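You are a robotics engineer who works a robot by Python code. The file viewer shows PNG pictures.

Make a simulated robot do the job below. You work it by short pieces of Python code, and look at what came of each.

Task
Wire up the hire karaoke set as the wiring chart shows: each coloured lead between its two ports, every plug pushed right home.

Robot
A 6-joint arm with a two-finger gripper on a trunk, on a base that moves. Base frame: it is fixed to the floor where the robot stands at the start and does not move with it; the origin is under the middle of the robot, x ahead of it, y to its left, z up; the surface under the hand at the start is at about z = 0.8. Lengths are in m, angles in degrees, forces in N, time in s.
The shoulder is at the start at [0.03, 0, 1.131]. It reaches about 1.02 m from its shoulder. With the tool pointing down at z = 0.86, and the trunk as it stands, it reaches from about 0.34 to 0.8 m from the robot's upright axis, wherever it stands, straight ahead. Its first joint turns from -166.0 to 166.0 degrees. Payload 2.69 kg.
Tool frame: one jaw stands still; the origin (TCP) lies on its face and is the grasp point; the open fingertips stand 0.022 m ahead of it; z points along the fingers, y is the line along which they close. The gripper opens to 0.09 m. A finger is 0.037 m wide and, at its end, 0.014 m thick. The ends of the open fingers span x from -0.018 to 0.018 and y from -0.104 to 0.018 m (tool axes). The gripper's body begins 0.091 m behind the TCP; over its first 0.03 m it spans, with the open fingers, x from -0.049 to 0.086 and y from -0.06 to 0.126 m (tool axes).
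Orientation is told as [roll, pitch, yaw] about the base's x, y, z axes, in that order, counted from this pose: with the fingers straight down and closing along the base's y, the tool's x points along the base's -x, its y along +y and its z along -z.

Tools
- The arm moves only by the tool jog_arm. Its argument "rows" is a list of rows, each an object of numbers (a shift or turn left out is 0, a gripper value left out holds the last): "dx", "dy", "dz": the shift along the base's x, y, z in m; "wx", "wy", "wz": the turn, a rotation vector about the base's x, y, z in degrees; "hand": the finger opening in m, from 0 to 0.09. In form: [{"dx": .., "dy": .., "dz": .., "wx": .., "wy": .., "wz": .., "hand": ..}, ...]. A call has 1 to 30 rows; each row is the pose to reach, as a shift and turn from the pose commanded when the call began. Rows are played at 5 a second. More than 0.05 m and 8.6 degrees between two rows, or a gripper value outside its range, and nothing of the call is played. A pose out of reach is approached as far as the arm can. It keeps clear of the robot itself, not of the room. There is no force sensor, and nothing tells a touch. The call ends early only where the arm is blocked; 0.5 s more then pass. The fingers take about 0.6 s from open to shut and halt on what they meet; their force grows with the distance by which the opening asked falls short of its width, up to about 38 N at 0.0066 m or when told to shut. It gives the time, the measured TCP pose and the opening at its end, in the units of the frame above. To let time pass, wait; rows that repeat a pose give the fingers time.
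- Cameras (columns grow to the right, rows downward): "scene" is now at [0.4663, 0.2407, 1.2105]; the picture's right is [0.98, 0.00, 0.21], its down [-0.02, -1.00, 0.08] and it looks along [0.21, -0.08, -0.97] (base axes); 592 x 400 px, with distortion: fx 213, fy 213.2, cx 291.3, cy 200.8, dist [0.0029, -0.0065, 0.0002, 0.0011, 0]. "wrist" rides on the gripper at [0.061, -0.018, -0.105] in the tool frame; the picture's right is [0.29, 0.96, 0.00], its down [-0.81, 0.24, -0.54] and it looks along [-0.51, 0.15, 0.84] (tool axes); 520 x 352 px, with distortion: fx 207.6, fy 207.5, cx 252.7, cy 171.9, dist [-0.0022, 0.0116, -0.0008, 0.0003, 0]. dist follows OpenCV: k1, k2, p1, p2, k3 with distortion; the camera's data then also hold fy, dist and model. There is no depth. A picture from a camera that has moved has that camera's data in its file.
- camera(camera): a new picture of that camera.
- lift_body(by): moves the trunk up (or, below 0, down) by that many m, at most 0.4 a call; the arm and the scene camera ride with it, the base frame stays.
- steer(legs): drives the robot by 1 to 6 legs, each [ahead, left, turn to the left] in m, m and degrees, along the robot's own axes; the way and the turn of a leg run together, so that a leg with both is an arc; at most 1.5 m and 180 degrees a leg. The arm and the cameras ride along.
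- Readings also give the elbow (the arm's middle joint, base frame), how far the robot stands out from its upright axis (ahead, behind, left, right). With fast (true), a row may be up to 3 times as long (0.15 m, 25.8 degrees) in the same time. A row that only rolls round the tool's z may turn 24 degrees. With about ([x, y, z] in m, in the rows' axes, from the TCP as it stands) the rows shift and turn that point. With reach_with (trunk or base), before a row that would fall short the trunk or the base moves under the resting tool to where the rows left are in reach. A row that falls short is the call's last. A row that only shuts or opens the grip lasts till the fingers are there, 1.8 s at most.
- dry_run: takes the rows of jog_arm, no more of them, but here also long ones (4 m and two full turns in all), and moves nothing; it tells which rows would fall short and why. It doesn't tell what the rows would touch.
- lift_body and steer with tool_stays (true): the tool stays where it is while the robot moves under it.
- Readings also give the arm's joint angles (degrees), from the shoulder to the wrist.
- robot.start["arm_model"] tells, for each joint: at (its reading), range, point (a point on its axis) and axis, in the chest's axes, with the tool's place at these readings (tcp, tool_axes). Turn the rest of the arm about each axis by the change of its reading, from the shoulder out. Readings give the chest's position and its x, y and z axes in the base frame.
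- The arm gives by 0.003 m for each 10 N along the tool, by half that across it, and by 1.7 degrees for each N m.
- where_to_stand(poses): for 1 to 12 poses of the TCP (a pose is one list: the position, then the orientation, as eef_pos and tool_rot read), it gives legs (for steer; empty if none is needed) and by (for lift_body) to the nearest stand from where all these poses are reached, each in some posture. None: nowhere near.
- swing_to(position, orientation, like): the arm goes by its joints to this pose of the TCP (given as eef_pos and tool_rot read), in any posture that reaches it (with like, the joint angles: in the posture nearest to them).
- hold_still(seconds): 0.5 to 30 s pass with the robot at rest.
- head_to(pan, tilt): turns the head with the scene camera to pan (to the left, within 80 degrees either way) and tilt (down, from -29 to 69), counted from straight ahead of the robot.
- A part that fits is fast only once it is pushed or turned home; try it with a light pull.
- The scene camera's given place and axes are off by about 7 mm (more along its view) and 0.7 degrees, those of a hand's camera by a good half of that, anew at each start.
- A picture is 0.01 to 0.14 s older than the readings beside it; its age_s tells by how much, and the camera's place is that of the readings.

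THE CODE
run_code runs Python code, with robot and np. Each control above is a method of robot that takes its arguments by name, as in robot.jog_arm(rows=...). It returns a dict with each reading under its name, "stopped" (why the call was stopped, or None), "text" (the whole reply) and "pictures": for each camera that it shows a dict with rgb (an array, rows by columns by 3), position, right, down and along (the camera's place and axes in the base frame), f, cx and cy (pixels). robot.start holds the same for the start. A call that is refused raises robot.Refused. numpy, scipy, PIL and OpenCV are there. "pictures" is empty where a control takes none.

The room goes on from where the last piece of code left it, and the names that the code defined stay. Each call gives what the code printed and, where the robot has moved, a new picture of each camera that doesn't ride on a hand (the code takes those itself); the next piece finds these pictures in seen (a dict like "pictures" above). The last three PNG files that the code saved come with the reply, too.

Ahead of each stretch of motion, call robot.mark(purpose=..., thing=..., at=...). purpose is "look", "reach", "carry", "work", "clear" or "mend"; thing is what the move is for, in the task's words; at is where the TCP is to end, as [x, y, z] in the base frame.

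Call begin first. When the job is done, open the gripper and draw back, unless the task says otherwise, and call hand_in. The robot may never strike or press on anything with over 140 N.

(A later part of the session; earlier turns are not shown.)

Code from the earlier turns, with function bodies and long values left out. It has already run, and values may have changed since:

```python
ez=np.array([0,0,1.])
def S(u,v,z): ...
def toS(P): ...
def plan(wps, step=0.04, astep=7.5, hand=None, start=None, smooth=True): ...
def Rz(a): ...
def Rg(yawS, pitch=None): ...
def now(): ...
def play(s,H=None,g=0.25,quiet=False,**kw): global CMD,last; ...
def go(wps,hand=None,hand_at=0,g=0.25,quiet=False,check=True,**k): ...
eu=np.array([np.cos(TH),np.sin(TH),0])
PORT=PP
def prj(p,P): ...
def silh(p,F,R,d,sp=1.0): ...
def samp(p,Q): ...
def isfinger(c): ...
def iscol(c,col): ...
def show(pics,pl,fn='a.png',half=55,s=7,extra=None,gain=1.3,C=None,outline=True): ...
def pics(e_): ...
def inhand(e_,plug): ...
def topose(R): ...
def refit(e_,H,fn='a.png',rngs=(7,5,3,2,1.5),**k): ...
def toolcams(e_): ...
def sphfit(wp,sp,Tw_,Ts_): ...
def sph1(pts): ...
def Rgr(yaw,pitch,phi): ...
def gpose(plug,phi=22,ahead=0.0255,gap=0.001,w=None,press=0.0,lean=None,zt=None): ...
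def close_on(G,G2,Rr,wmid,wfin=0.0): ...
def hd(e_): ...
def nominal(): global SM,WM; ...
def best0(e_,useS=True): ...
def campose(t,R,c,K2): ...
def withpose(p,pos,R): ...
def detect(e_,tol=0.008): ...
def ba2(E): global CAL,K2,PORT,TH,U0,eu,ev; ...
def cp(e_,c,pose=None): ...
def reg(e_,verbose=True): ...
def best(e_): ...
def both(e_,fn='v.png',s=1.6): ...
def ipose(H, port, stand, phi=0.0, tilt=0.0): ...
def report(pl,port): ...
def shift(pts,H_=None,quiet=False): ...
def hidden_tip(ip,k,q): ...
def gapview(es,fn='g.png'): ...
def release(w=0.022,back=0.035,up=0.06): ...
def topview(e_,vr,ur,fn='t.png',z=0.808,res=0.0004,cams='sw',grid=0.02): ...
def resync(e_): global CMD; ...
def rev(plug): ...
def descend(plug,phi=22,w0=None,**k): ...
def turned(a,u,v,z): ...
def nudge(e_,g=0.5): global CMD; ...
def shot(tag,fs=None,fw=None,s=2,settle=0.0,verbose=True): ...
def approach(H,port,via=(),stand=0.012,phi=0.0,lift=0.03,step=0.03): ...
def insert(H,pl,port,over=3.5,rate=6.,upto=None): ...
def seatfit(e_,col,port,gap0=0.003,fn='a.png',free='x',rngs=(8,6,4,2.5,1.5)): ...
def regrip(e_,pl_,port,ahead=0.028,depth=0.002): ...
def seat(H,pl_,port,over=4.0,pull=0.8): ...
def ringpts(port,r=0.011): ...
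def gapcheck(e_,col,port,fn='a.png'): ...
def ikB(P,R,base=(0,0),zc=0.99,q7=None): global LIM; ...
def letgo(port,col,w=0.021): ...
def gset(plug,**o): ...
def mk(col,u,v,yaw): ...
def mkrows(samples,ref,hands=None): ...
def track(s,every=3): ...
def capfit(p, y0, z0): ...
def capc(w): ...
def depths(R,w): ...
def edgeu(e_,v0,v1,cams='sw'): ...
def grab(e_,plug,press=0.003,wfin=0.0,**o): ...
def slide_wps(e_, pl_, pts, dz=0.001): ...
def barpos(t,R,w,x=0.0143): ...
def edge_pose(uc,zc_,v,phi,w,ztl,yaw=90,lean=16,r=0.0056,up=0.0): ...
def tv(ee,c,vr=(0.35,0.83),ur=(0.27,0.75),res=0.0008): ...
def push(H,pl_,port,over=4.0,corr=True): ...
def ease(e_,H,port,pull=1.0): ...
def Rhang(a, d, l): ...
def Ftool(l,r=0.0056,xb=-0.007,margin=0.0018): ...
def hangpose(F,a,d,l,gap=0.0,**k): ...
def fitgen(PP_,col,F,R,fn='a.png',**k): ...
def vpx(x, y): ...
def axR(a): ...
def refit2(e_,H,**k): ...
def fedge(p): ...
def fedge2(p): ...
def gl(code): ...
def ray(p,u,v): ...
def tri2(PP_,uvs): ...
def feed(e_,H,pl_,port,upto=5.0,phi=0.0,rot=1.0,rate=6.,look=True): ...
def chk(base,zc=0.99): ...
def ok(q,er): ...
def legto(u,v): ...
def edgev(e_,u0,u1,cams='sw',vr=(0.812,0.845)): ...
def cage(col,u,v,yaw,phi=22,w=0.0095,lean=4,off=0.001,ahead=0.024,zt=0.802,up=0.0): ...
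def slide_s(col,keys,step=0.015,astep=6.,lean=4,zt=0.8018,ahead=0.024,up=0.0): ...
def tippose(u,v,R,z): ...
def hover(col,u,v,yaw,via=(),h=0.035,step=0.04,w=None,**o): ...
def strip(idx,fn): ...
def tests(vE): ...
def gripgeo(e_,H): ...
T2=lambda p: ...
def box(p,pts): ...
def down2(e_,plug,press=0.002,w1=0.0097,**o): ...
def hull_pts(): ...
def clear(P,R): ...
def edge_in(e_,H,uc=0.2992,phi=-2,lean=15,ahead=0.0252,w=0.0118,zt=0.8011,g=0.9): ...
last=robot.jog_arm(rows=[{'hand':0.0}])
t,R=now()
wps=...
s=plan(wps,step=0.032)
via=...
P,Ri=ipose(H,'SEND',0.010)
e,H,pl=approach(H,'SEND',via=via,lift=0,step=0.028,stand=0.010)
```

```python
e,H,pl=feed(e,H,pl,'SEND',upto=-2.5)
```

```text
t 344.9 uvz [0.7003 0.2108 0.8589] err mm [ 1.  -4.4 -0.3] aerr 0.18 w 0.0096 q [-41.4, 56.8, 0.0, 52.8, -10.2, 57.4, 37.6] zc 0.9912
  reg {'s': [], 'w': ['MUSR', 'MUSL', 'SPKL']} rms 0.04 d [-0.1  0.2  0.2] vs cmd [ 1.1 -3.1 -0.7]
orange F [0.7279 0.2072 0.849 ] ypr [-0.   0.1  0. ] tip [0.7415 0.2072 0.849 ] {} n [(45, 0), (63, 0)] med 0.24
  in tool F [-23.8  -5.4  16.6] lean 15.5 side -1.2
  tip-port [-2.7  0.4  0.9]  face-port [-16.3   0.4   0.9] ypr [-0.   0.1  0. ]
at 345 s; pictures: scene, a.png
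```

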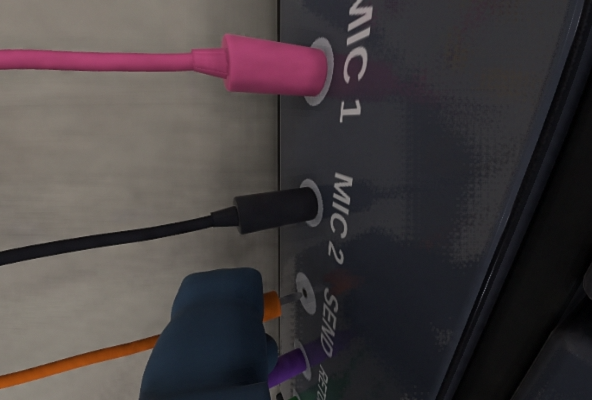

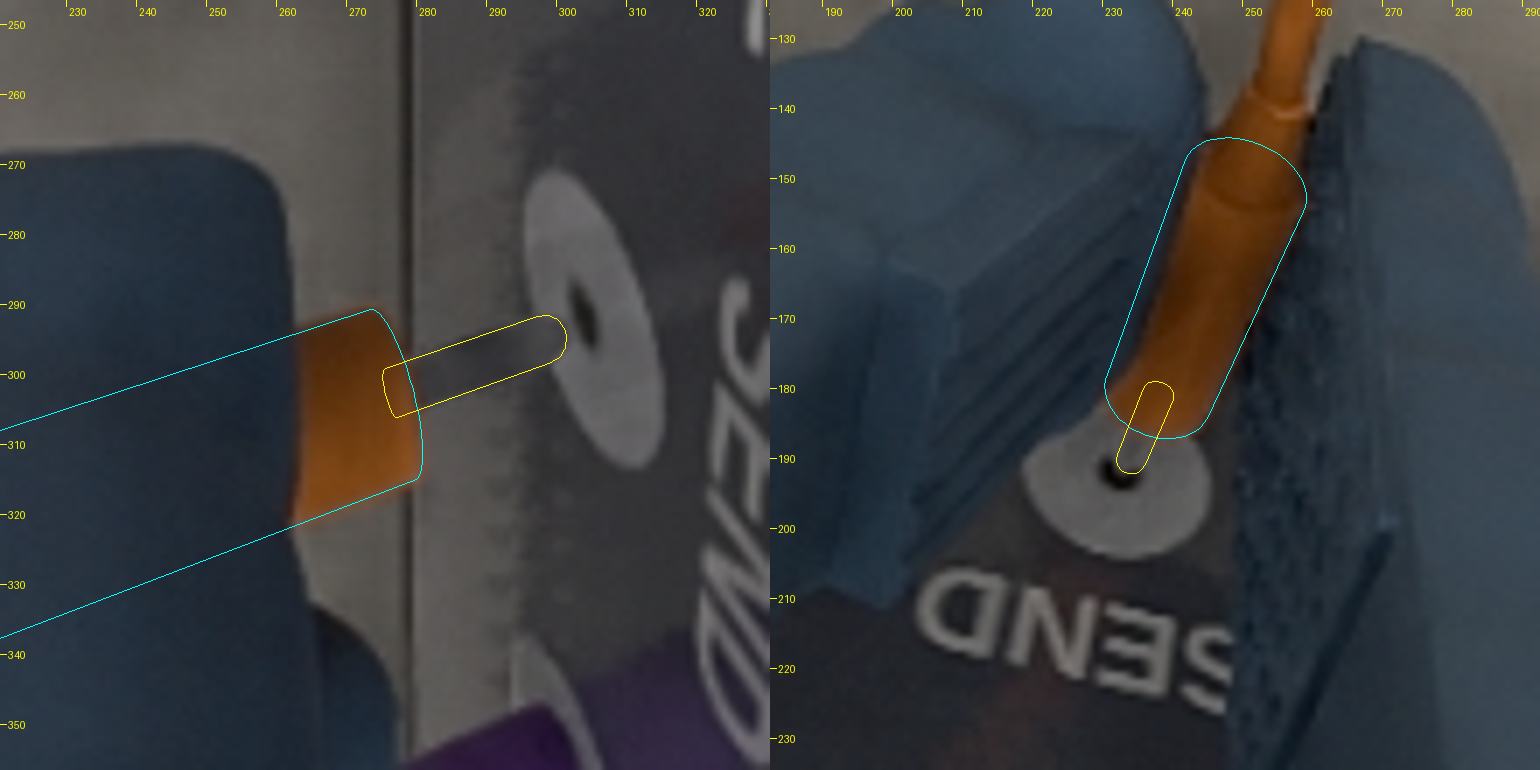

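```python
e,H,pl=feed(e,H,pl,'SEND',upto=5.5,rot=0)
```

```text
t 346.2 uvz [0.7074 0.2124 0.8577] err mm [-0.1 -2.4 -0.6] aerr 0.24 w 0.0096 q [-41.1, 58.3, 0.0, 50.2, -10.0, 58.6, 37.1] zc 0.9912
  reg {'s': [], 'w': ['MUSR', 'MUSL', 'SPKL']} rms 0.01 d [ 0.2 -0.2  0. ] vs cmd [-0.3 -2.3 -0.8]
orange F [0.7346 0.2074 0.8482] ypr [-0.2 -0.2  0. ] tip [0.7482 0.2074 0.8481] {} n [(46, 0), (62, 0)] med 0.23
  in tool F [-23.9  -5.6  16.4] lean 15.8 side -1.4
  tip-port [4.  0.6 0.1]  face-port [-9.6  0.6  0.1] ypr [-0.2 -0.2  0. ]
at 346 s; pictures: scene, a.png
```

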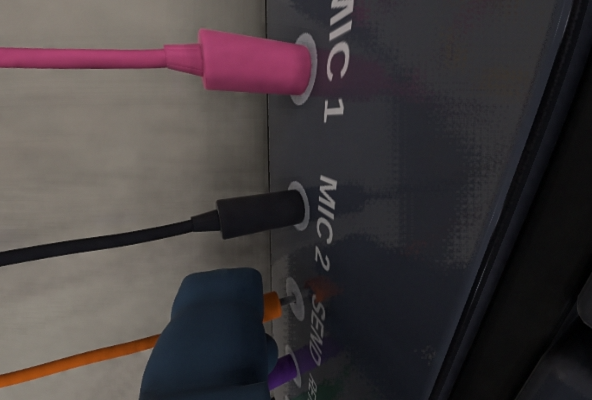

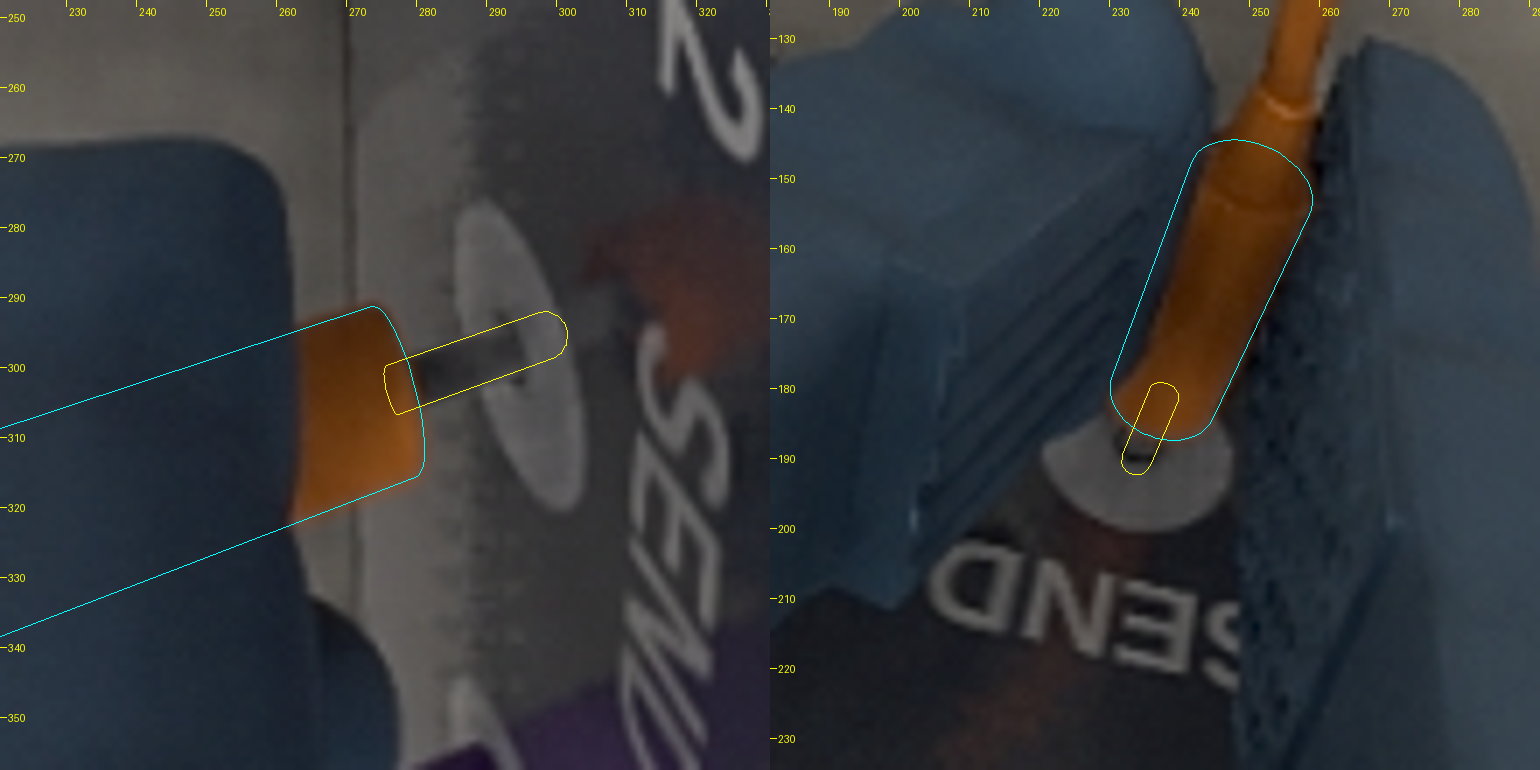

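```python
e,H,pl=push(H,pl,'SEND',over=3.5)
```

```text
t 347.6 uvz [0.717  0.2127 0.8581] err mm [-3.5 -1.6 -0.1] aerr 0.51 w 0.0096 q [-40.6, 60.9, 0.0, 44.9, -9.4, 61.7, 36.1] zc 0.9902
  reg {'s': [], 'w': ['MUSR', 'MUSL']} rms 0.04 d [-0.  -0.2  0.1] vs cmd [-4.1 -1.7 -0.3]
orange F [0.7439 0.2074 0.8486] ypr [-0.5 -0.8  0. ] tip [0.7575 0.2073 0.8484] {} n [(48, 0), (57, 0)] med 0.21
  in tool F [-24.   -5.7  16.2] lean 15.9 side -1.5
  tip-port [13.3  0.5  0.3]  face-port [-0.3  0.6  0.5] ypr [-0.5 -0.8  0. ]
at 348 s; pictures: scene, a.png
```

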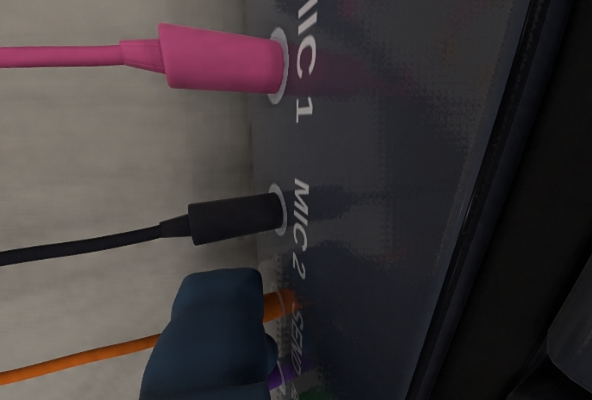

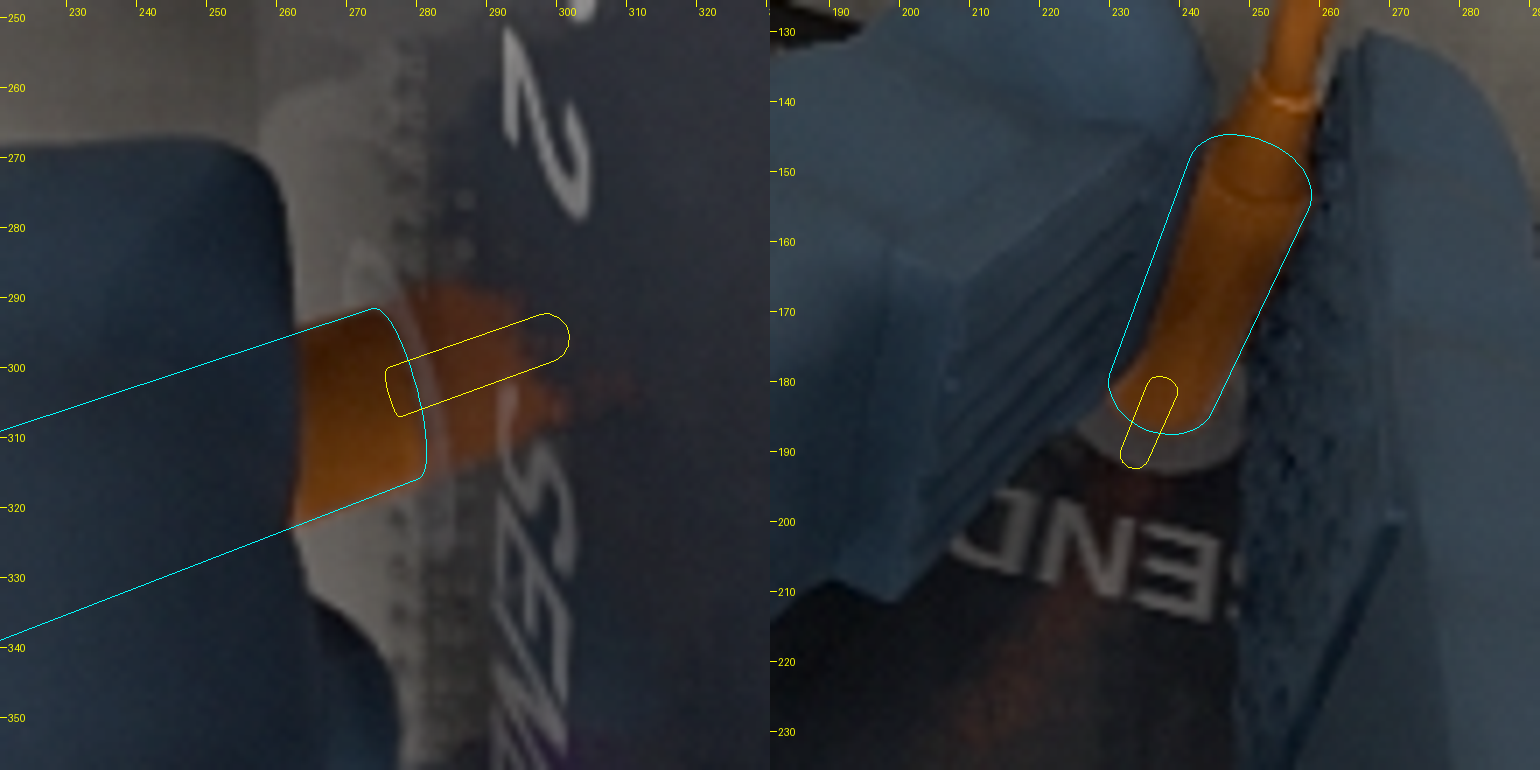

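```python
e,H,pl=ease(e,H,'SEND',pull=2.0)
```

```text
t 349.1 uvz [0.717  0.2125 0.8578] err mm [ 2.5 -1.8 -0.4] aerr 0.11 w 0.0096 q [-40.7, 59.8, 0.0, 47.0, -9.6, 60.1, 36.2] zc 0.991
  reg {'s': [], 'w': ['MUSR', 'MUSL', 'SPKL']} rms 0.05 d [-0.3 -0.1  0.3] vs cmd [ 1.9 -2.  -0.5]
orange F [0.7439 0.2072 0.8485] ypr [-0.4 -0.3  0. ] tip [0.7575 0.2071 0.8484] {} n [(48, 0), (62, 0)] med 0.23
  in tool F [-24.   -5.7  16.3] lean 15.8 side -1.7
  tip-port [13.3  0.3  0.4]  face-port [-0.3  0.4  0.4] ypr [-0.4 -0.3  0. ]
at 349 s; pictures: scene, a.png
```

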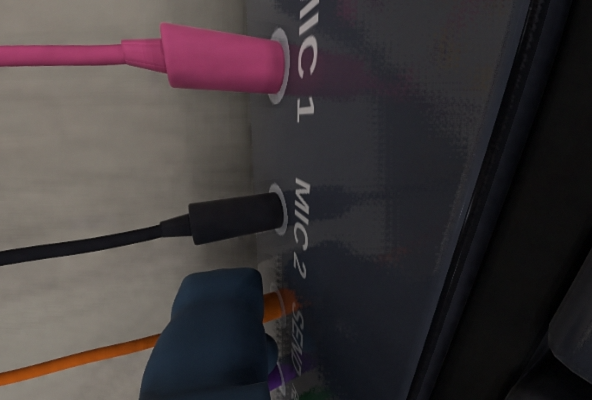

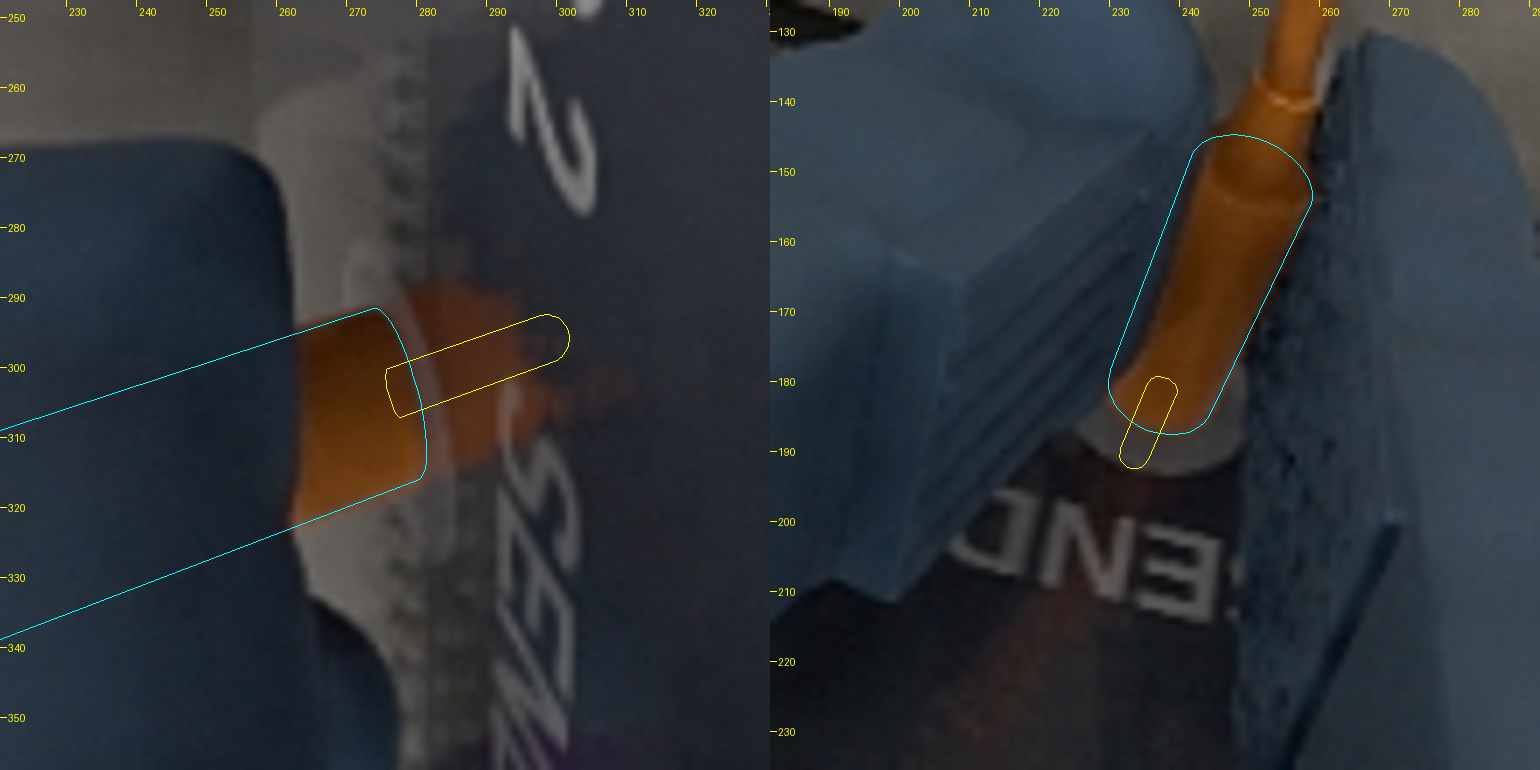

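```python
Rh=Rg(180,-50)
def tohang(v,stand=0.055,u=0.257,z=0.70):
    P,R=hangpose(S(u,v,z),-ez,eu,40,gap=0.005); P0=P-R[:,2]*stand+ez*0.02
    return [(S(0.60,v+0.01,1.0),Rg(0,25)@Rz(-15)),(S(0.42,v,0.99),Rg(180,-42)@Rz(105)),(S(0.24,v,0.89),Rh@Rz(30)),(P0+ez*0.03,Rh@Rz(5)),(P0,Rh)],P
t,R=now()
wps,Pg=tohang(0.17)
s=plan([(t+S(-0.03,0,0.06),R)]+wps); track(s)
```

```text
0 [0.705 0.214 0.878] [-41.  58.   0.  49.  -9.  61.  37.] 0.0
3 [0.635 0.194 0.967] [-44.  39.   0.  72. -16.  53.  36.] 0.0
6 [0.563 0.178 0.998] [-50.  26.   0.  90. -28.  46.  32.] 0.0
9 [0.499 0.174 0.994] [-56.  19.   0. 104. -42.  43.  29.] 0.0
12 [0.435 0.171 0.991] [-64.  13.   0. 116. -56.  41.  28.] 0.0
15 [0.38  0.17  0.968] [-71.  12.   0. 123. -65.  44.  21.] 0.0
18 [0.327 0.17  0.938] [-79.  14.   0. 129. -69.  48.  13.] 0.0
21 [0.274 0.17  0.909] [-88.  16.   0. 133. -72.  51.   4.] 0.0
24 [0.233 0.167 0.867] [-94.  22.   0. 136. -75.  53.  -6.] 0.0
27 [0.216 0.159 0.799] [-97.  32.   0. 137. -81.  51. -11.] 0.0
28 [0.216 0.159 0.785] [-97.  35.   0. 137. -83.  51. -11.] 0.0
at 349 s; pictures: none, as the robot has not moved
```

```python
letgo('SEND','orange',0.018)
t,R=now()
robot.mark(purpose='reach',thing='orange lead, hanging plug',at=Pg.tolist())
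go([(t+S(-0.025,0,0.05),R)]+wps,hand=0.022,hand_at=0.3,g=0)
e=shot('orange2 prehang',settle=0.5); both(e)
```

```text
t 357.9 uvz [0.2162 0.1559 0.7861] err mm [ 0.1 -3.5  1.3] aerr 0.36 w 0.0215 q [-96.8, 34.1, 0.0, 137.4, -83.1, 50.7, -10.7] zc 0.9906
  reg {'s': [], 'w': []} rms 0.00 d [0. 0. 0.] vs cmd [ 0.7 -3.6  1.6]
at 358 s; pictures: scene, v.png
```

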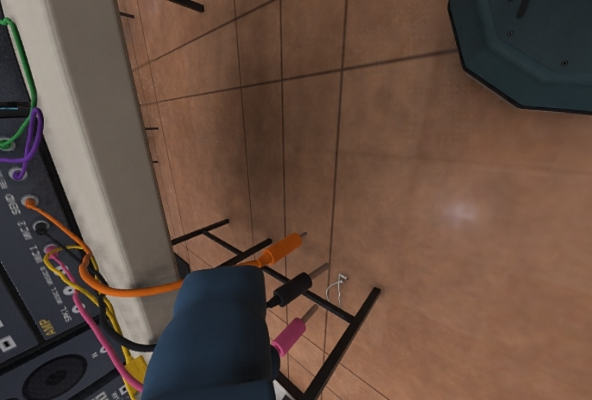

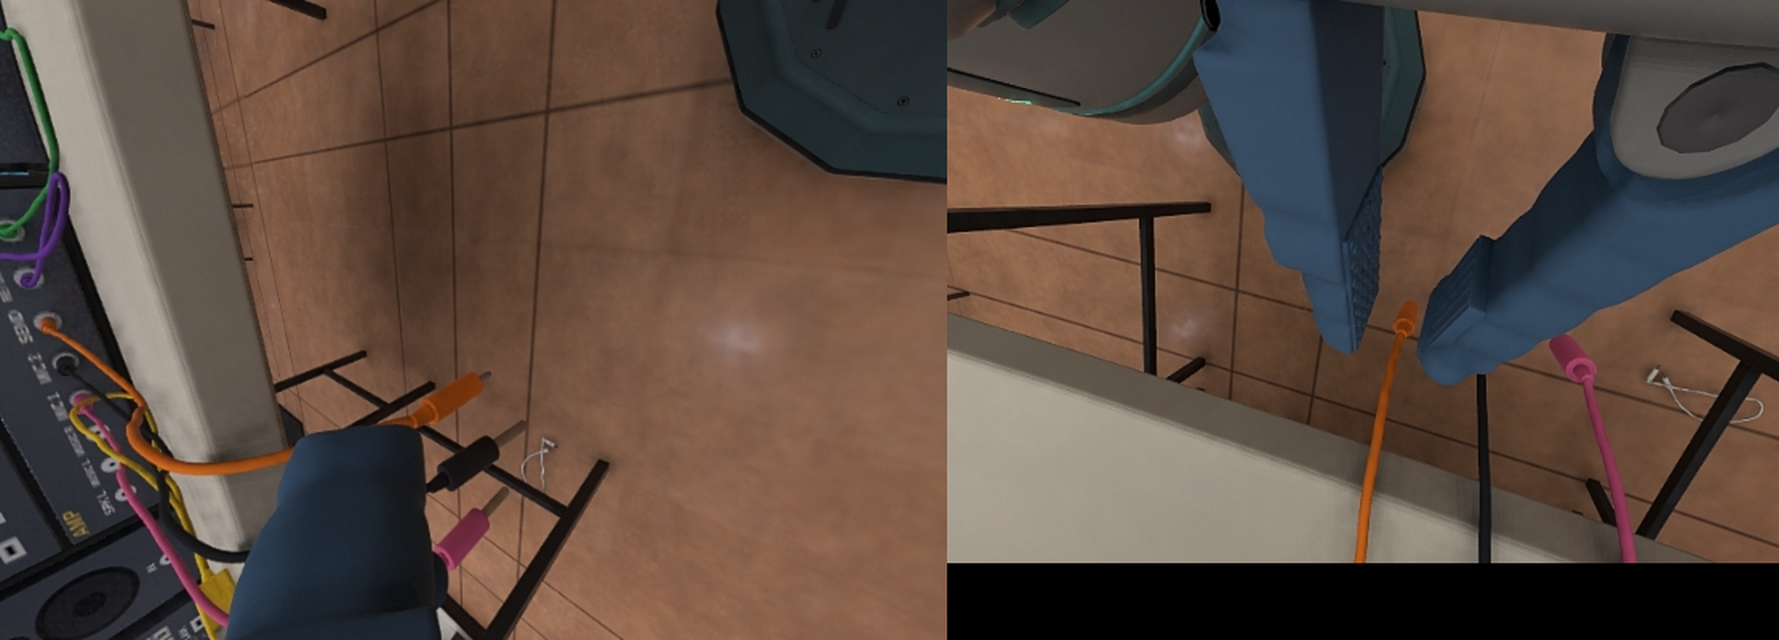

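```python
PP=pics(e)
Fo=tri2(PP,[vpx(477,380),vpx(1411,305)]); Ro=tri2(PP,[vpx(428,411),vpx(1404,325)]); print(toS(Fo),toS(Ro),np.linalg.norm(Fo-Ro))
pl=fitgen(PP,'orange',Fo,axR(Fo-Ro),rngs=(5,3,2,1.5),prior=(0.004,8.))
e_b=shot('orange2 prehang b',settle=0.35); pl_b=fitgen(pics(e_b),'orange',pl['F'],pl['R'],fn='b.png',rngs=(5,3,2,1.5),prior=(0.004,8.))
```

```text
[0.2511 0.1688 0.6947] [0.2511 0.1687 0.7291] 0.034442598044158966
orange F [0.2518 0.1685 0.6979] axis [-0.002 -0.005 -1.   ]
  reg {'s': [], 'w': []} rms 0.00 d [0. 0. 0.] vs cmd [ 0.7 -3.6  1.6]
orange F [0.2518 0.1685 0.6977] axis [-0.003 -0.008 -1.   ]
at 358 s; pictures: a.png, b.png
```

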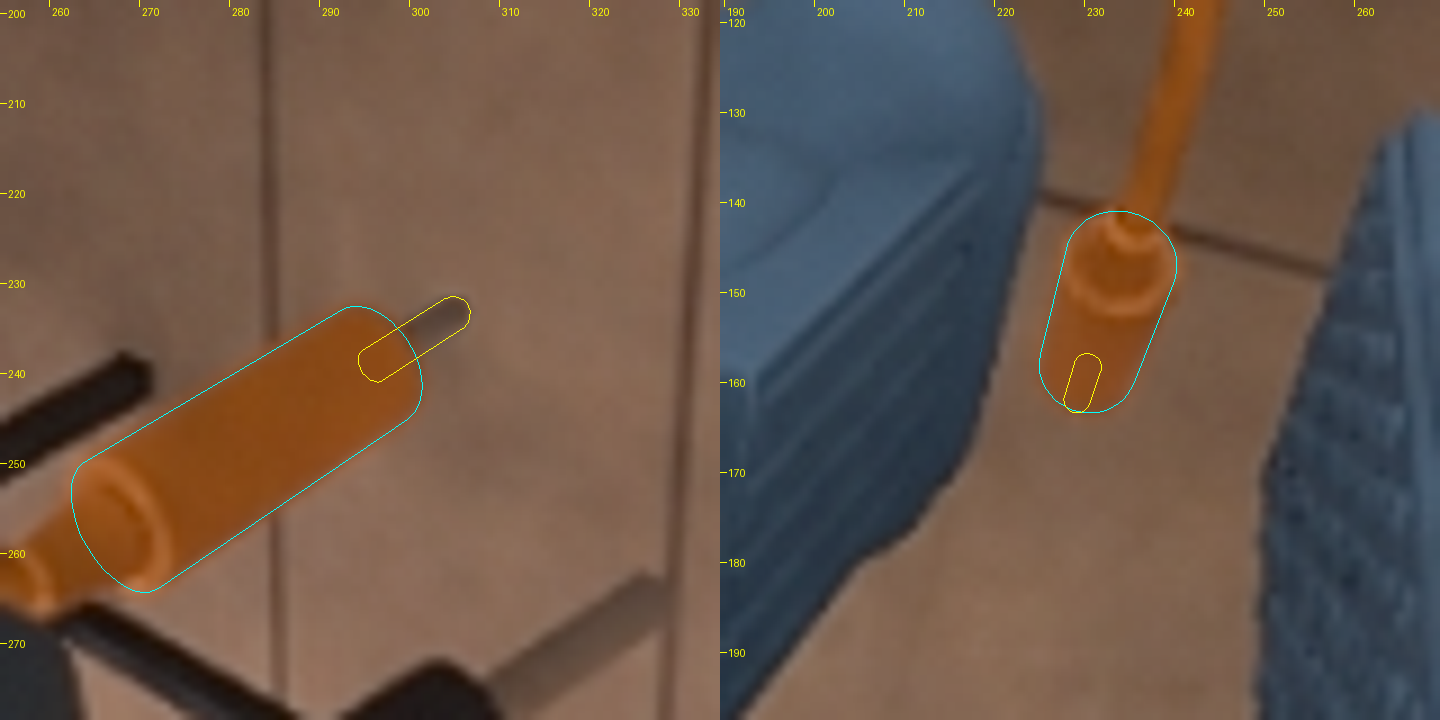

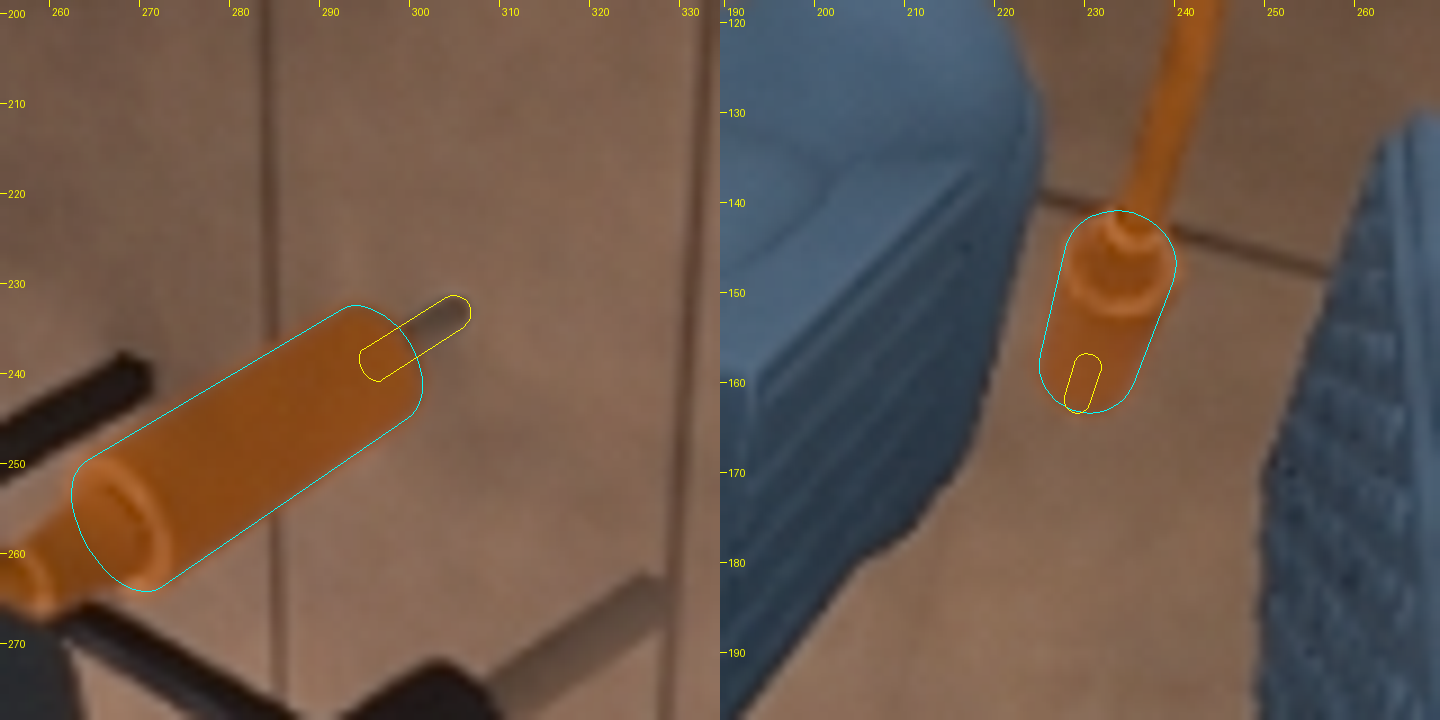

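```python
def hanggrab(e_,pl_,l=40,**k):
    nudge(e_,0.9); r=pl_['d']['r']; F=pl_['F']
    Pa,R=hangpose(F,-ez,eu,l,gap=0.004,r=r,**k); Pb,_=hangpose(F,-ez,eu,l,gap=0.0004,r=r,**k)
    s=plan([(Pa-R[:,2]*0.028,R),(Pa,R)],step=0.018); n=len(s); s+=[(Pa*.5+Pb*.5,R),(Pb,R),(Pb,R),(Pb,R)]
    play(s,[None]*n+[2*r+0.006,2*r+0.006,2*r+0.002,0.0],g=0)
    e2_=shot(pl_['col']+'2 closed'); Hn,p2=refit2(e2_,dict(inhand(e2_,pl_)),rngs=(5,3,2,1.5),prior=(0.004,5.)); gripgeo(e2_,Hn)
    a=Hn['R'][:,0]; print('   ahead of finger %.1f'%(1e3*(Hn['F']@a-max(np.array([-0.0175,0,0.0205])@a,np.array([-0.0143,-0.02,0.0043])@a+0.0083))))
    return e2_,Hn,p2
e,H,pl=hanggrab(e,pl); both(e)
```

```text
t 360.7 uvz [0.2535 0.1633 0.7244] err mm [ 0.6  0.7 -2.9] aerr 0.60 w 0.0105 q [-90.7, 44.4, 0.0, 133.5, -94.5, 49.4, -2.9] zc 0.9906
  reg {'s': [], 'w': []} rms 0.00 d [0. 0. 0.] vs cmd [ 0.5  1.4 -2.5]
orange F [0.2496 0.1689 0.6972] axis [-0.002 -0.003 -1.   ]
  in tool F [-23.5  -5.1  14.9] lean 40.3 side -0.1
   w 10.5  cap gap 2.0 at x -11.3 s -16.0 angle 0  q [-11.3  -5.1   4.6]  tips z 0.6989 0.7032
   ahead of finger 1.0
at 361 s; pictures: scene, a.png, v.png
```

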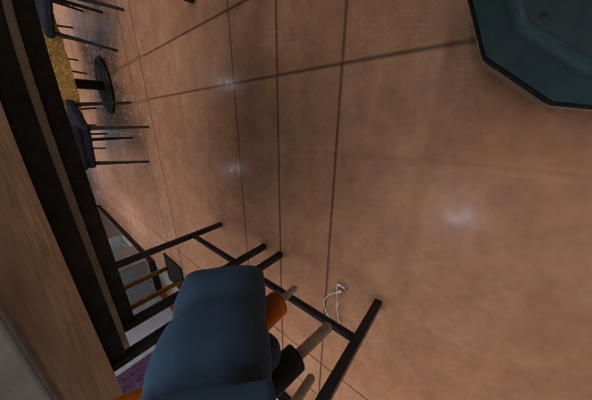

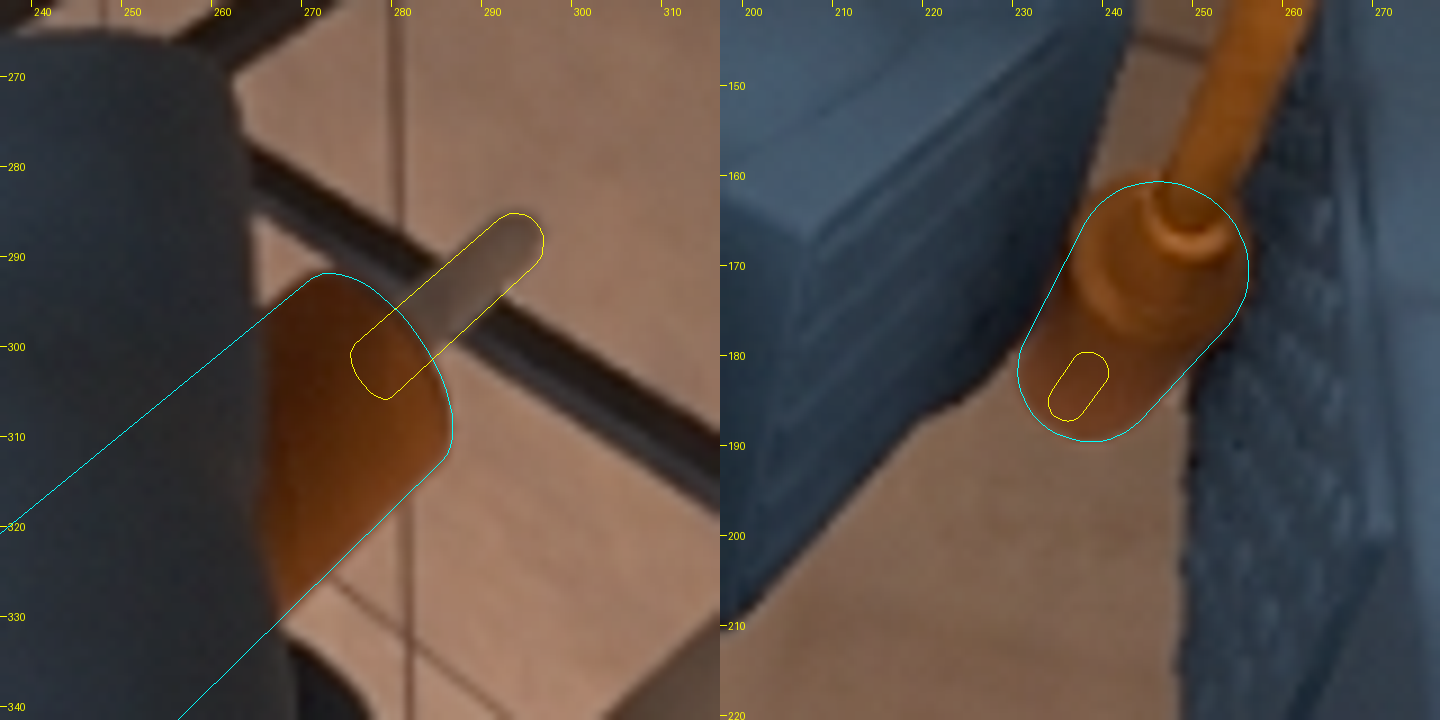

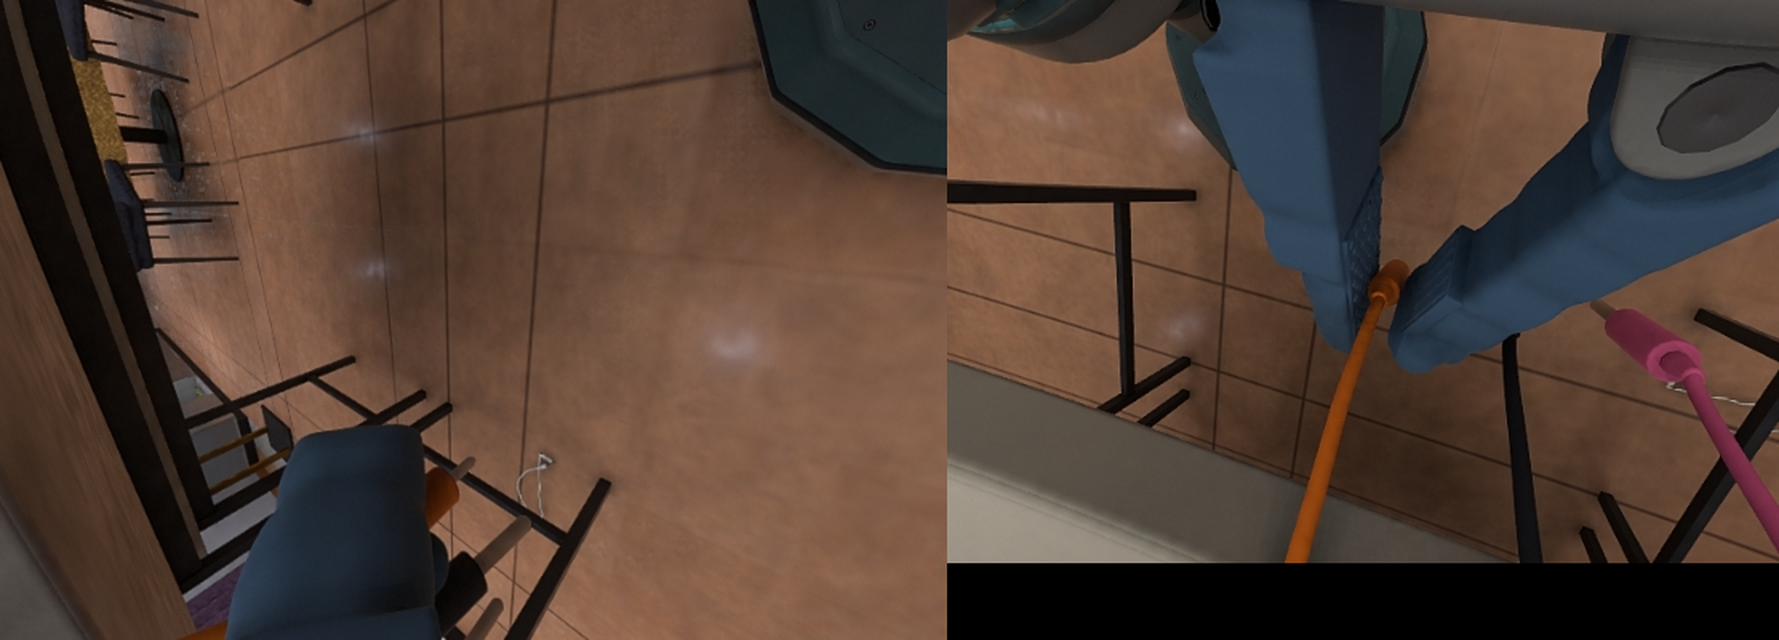

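```python
def fromhang(H,port,stand=0.010):
    t,R=now(); v=toS(t)[1]; vp=toS(PORT[port])[1]; zp=PORT[port][2]
    return [(t+S(-0.015,0,0.06),R),(S(0.235,v,0.89),Rh@Rz(30)),(S(0.42,(v+vp)/2,0.99+(zp-0.956)*0.6),Rg(180,-45)@Rz(105)),(S(0.60,vp+0.005,zp+0.03),None)]
via=fromhang(H,'EIN'); P,Ri=ipose(H,'EIN',0.010)
track(plan([(a,Ri if b is None else b) for a,b in via]+[(P,Ri)],step=0.035),4)
e,H,pl=approach(H,'EIN',via=via,lift=0,step=0.035,stand=0.010)
```

```text
0 [0.248 0.163 0.745] [-91.  41.   0. 135. -92.  50.  -5.] 0.0
4 [0.236 0.163 0.855] [-93.  24.   0. 137. -77.  51.  -6.] 0.0
8 [0.281 0.165 0.915] [-86.  15.   0. 133. -73.  51.   7.] 0.0
12 [0.352 0.169 0.953] [-75.  13.   0. 127. -70.  46.  21.] 0.0
16 [0.423 0.174 0.988] [-66.  13.   0. 119. -65.  42.  34.] 0.0
20 [0.493 0.18  0.989] [-59.  19.   0. 110. -60.  39.  51.] 0.0
24 [0.562 0.186 0.987] [-53.  25.   0.  99. -52.  37.  68.] 0.0
28 [0.658 0.189 0.965] [-46.  36.   0.  84. -44.  35.  71.] 0.0
30 [0.693 0.189 0.952] [-44.  40.   0.  78. -42.  35.  67.] 0.0
t 368.3 uvz [0.6914 0.1896 0.9501] err mm [-1.6  0.3 -2.3] aerr 0.46 w 0.0105 q [-44.9, 39.5, 0.0, 79.2, -43.5, 35.4, 67.7] zc 0.9918
  reg {'s': ['EIN'], 'w': ['MUSR', 'MUSL', 'SPKL', 'OUTR', 'OUTL', 'PVID', 'PPAD', 'MICB']} rms 0.08 d [ 0.6  0.3 -0.3] vs cmd [-0.7  1.3 -3.2]
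orange F [0.7199 0.1861 0.9531] ypr [ 2.1 -0.2  0. ] tip [0.7335 0.1866 0.953 ] {} n [(55, 18), (67, 0)] med 0.20
  in tool F [-23.4  -4.8  14.9] lean 40.5 side 1.7
  tip-port [-10.7   2.3  -3.2]  face-port [-24.3   1.8  -3.1] ypr [ 2.1 -0.2  0. ]
at 368 s; pictures: scene, v.png, a.png
```

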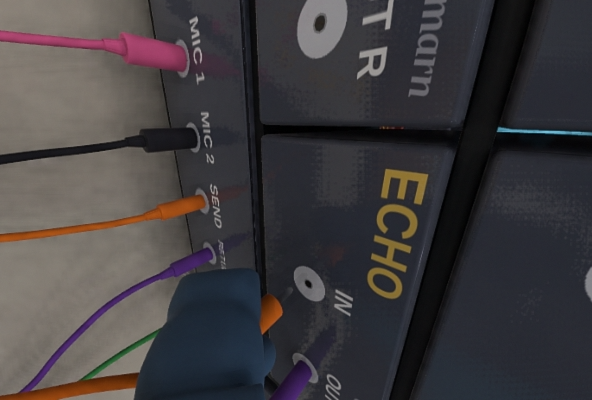

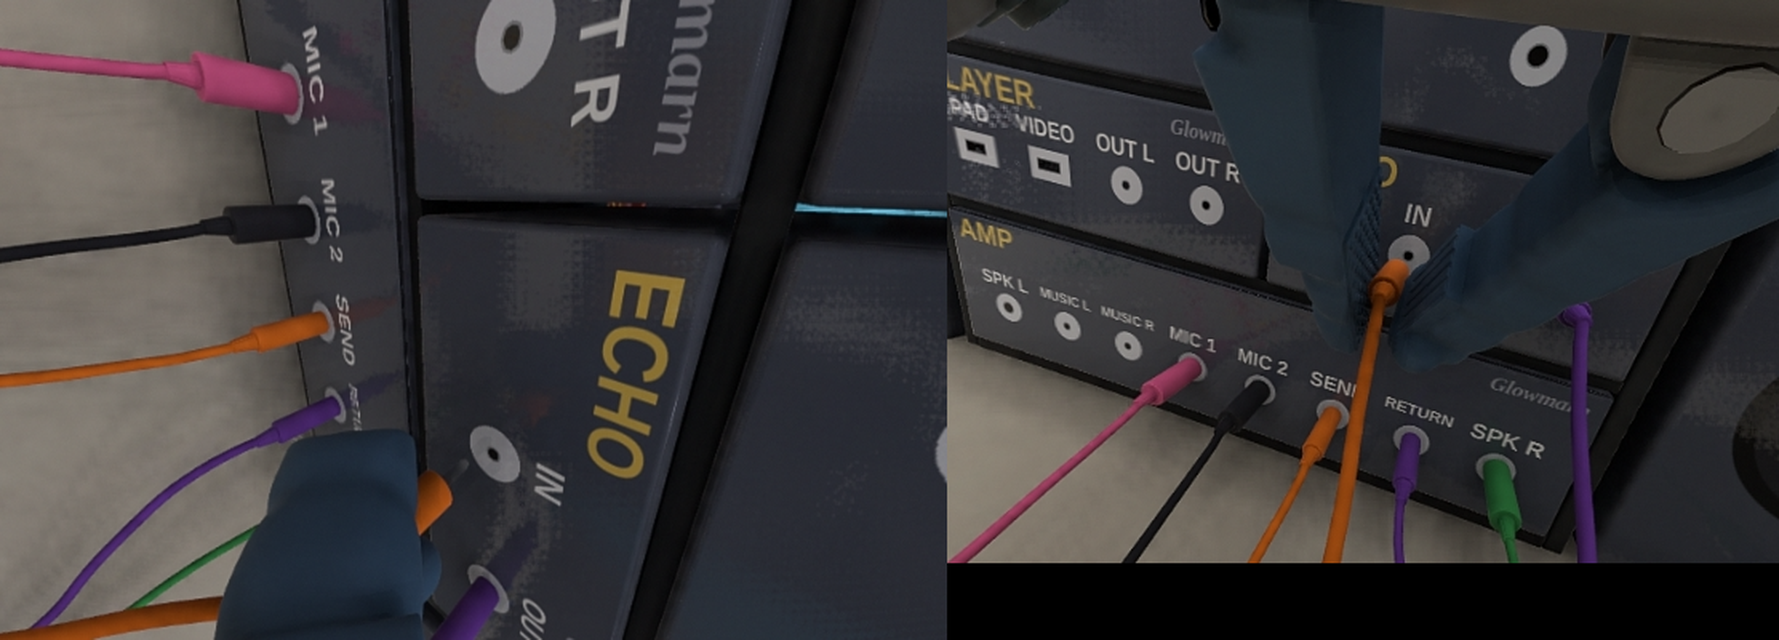

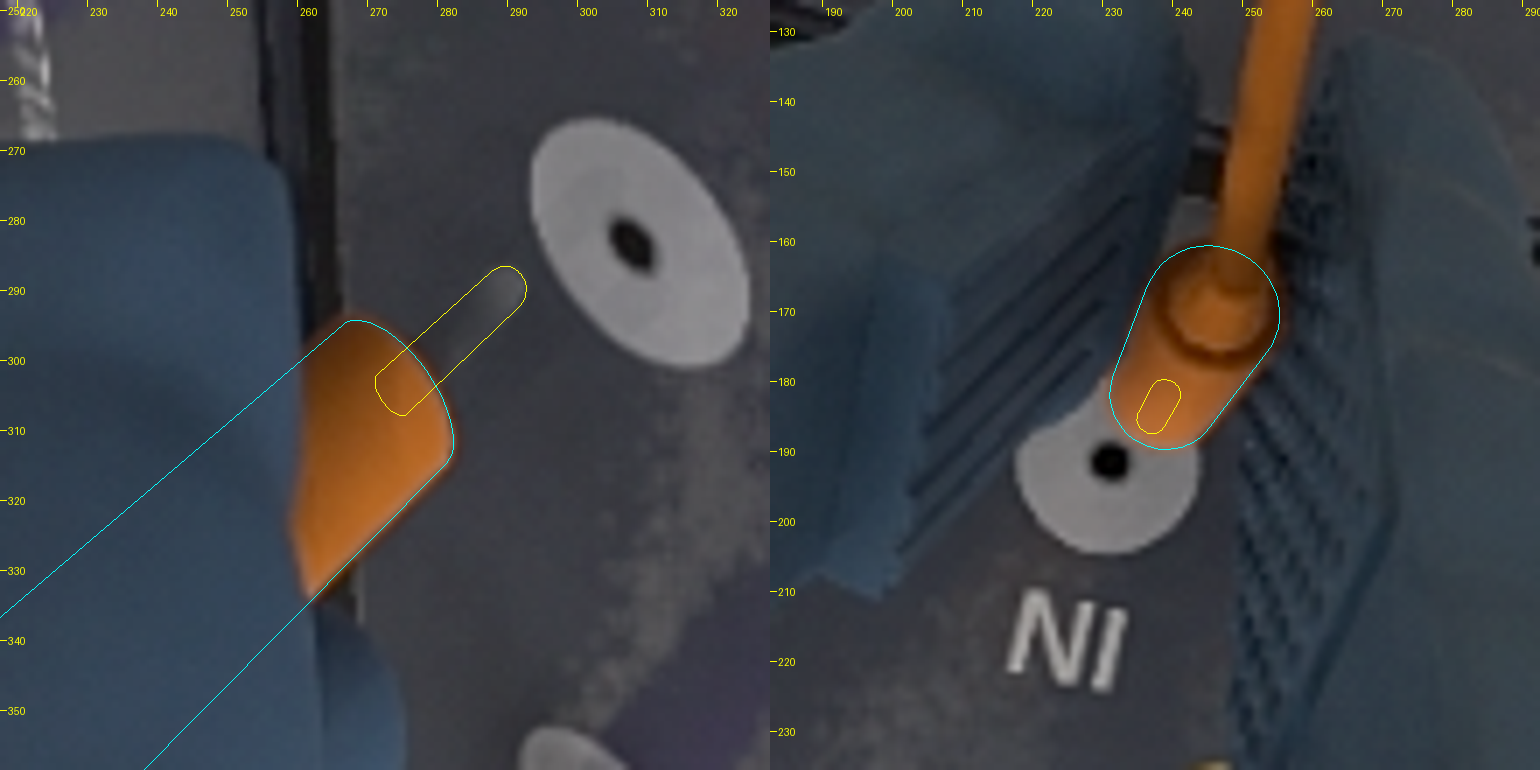

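```python
e,H,pl=feed(e,H,pl,'EIN',upto=-2.0,rot=0.8)
```

```text
t 369.2 uvz [0.7021 0.1907 0.9534] err mm [ 0.2  2.6 -2.1] aerr 0.21 w 0.0105 q [-44.6, 40.6, 0.0, 76.6, -43.1, 37.2, 68.3] zc 0.9918
  reg {'s': [], 'w': ['MUSR', 'MUSL', 'SPKL', 'OUTR', 'OUTL', 'PVID', 'MICB']} rms 0.05 d [-0.7 -0.9  0.5] vs cmd [-0.3  1.8 -1.4]
orange F [0.729  0.1843 0.9581] ypr [-0.2  0.6  0. ] tip [0.7426 0.1843 0.9582] {} n [(56, 0), (67, 0)] med 0.19
  in tool F [-23.5  -4.8  14.9] lean 40.0 side 1.4
  tip-port [-1.6  0.   2. ]  face-port [-15.2   0.1   1.8] ypr [-0.2  0.6  0. ]
at 369 s; pictures: scene, a.png
```

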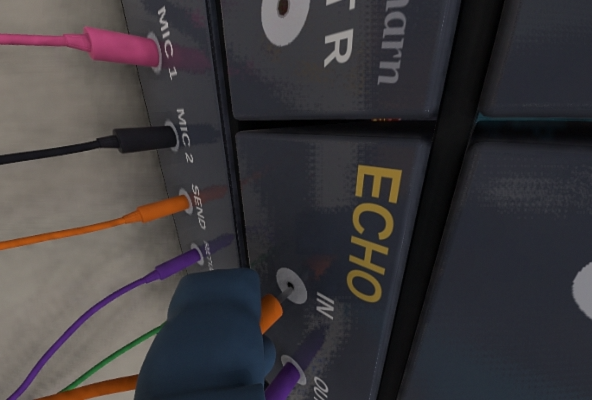

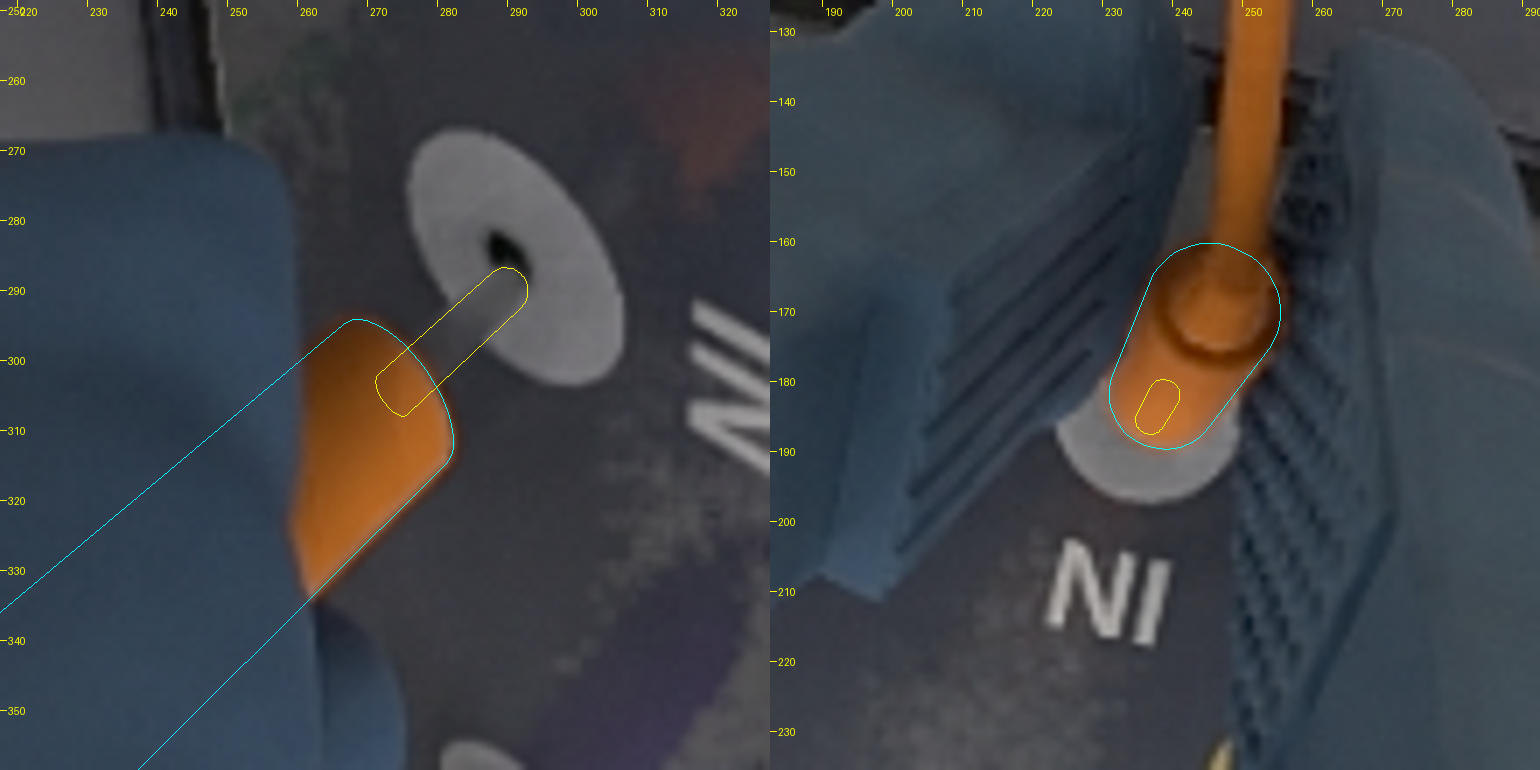

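```python
shift([(0.4,0,-1.9),(3,0,-1.9),(6.5,0,-1.9)])
e=shot('orange in EIN'); H,pl=refit(e,H,rngs=(3,2,1.5),mask=hidden_tip,prior=(0.003,1.)); _=report(pl,'EIN')
```

```text
t 370.1 uvz [0.7077 0.1897 0.9526] err mm [-0.7  1.5 -1. ] aerr 0.45 w 0.0105 q [-44.4, 41.4, 0.0, 75.5, -42.9, 37.2, 67.9] zc 0.9918
  reg {'s': [], 'w': ['MUSR', 'MUSL', 'OUTR', 'OUTL', 'PVID', 'MICB']} rms 0.08 d [-0.8 -0.4  0.4] vs cmd [-1.7  1.9 -0.8]
orange F [0.734  0.1844 0.9568] ypr [-0.4  1.3  0. ] tip [0.7476 0.1843 0.9571] {} n [(55, 0), (69, 0)] med 0.22
  in tool F [-23.5  -4.9  14.9] lean 39.5 side 1.2
  tip-port [3.4 0.  0.9]  face-port [-10.2   0.1   0.6] ypr [-0.4  1.3  0. ]
at 370 s; pictures: scene, a.png
```

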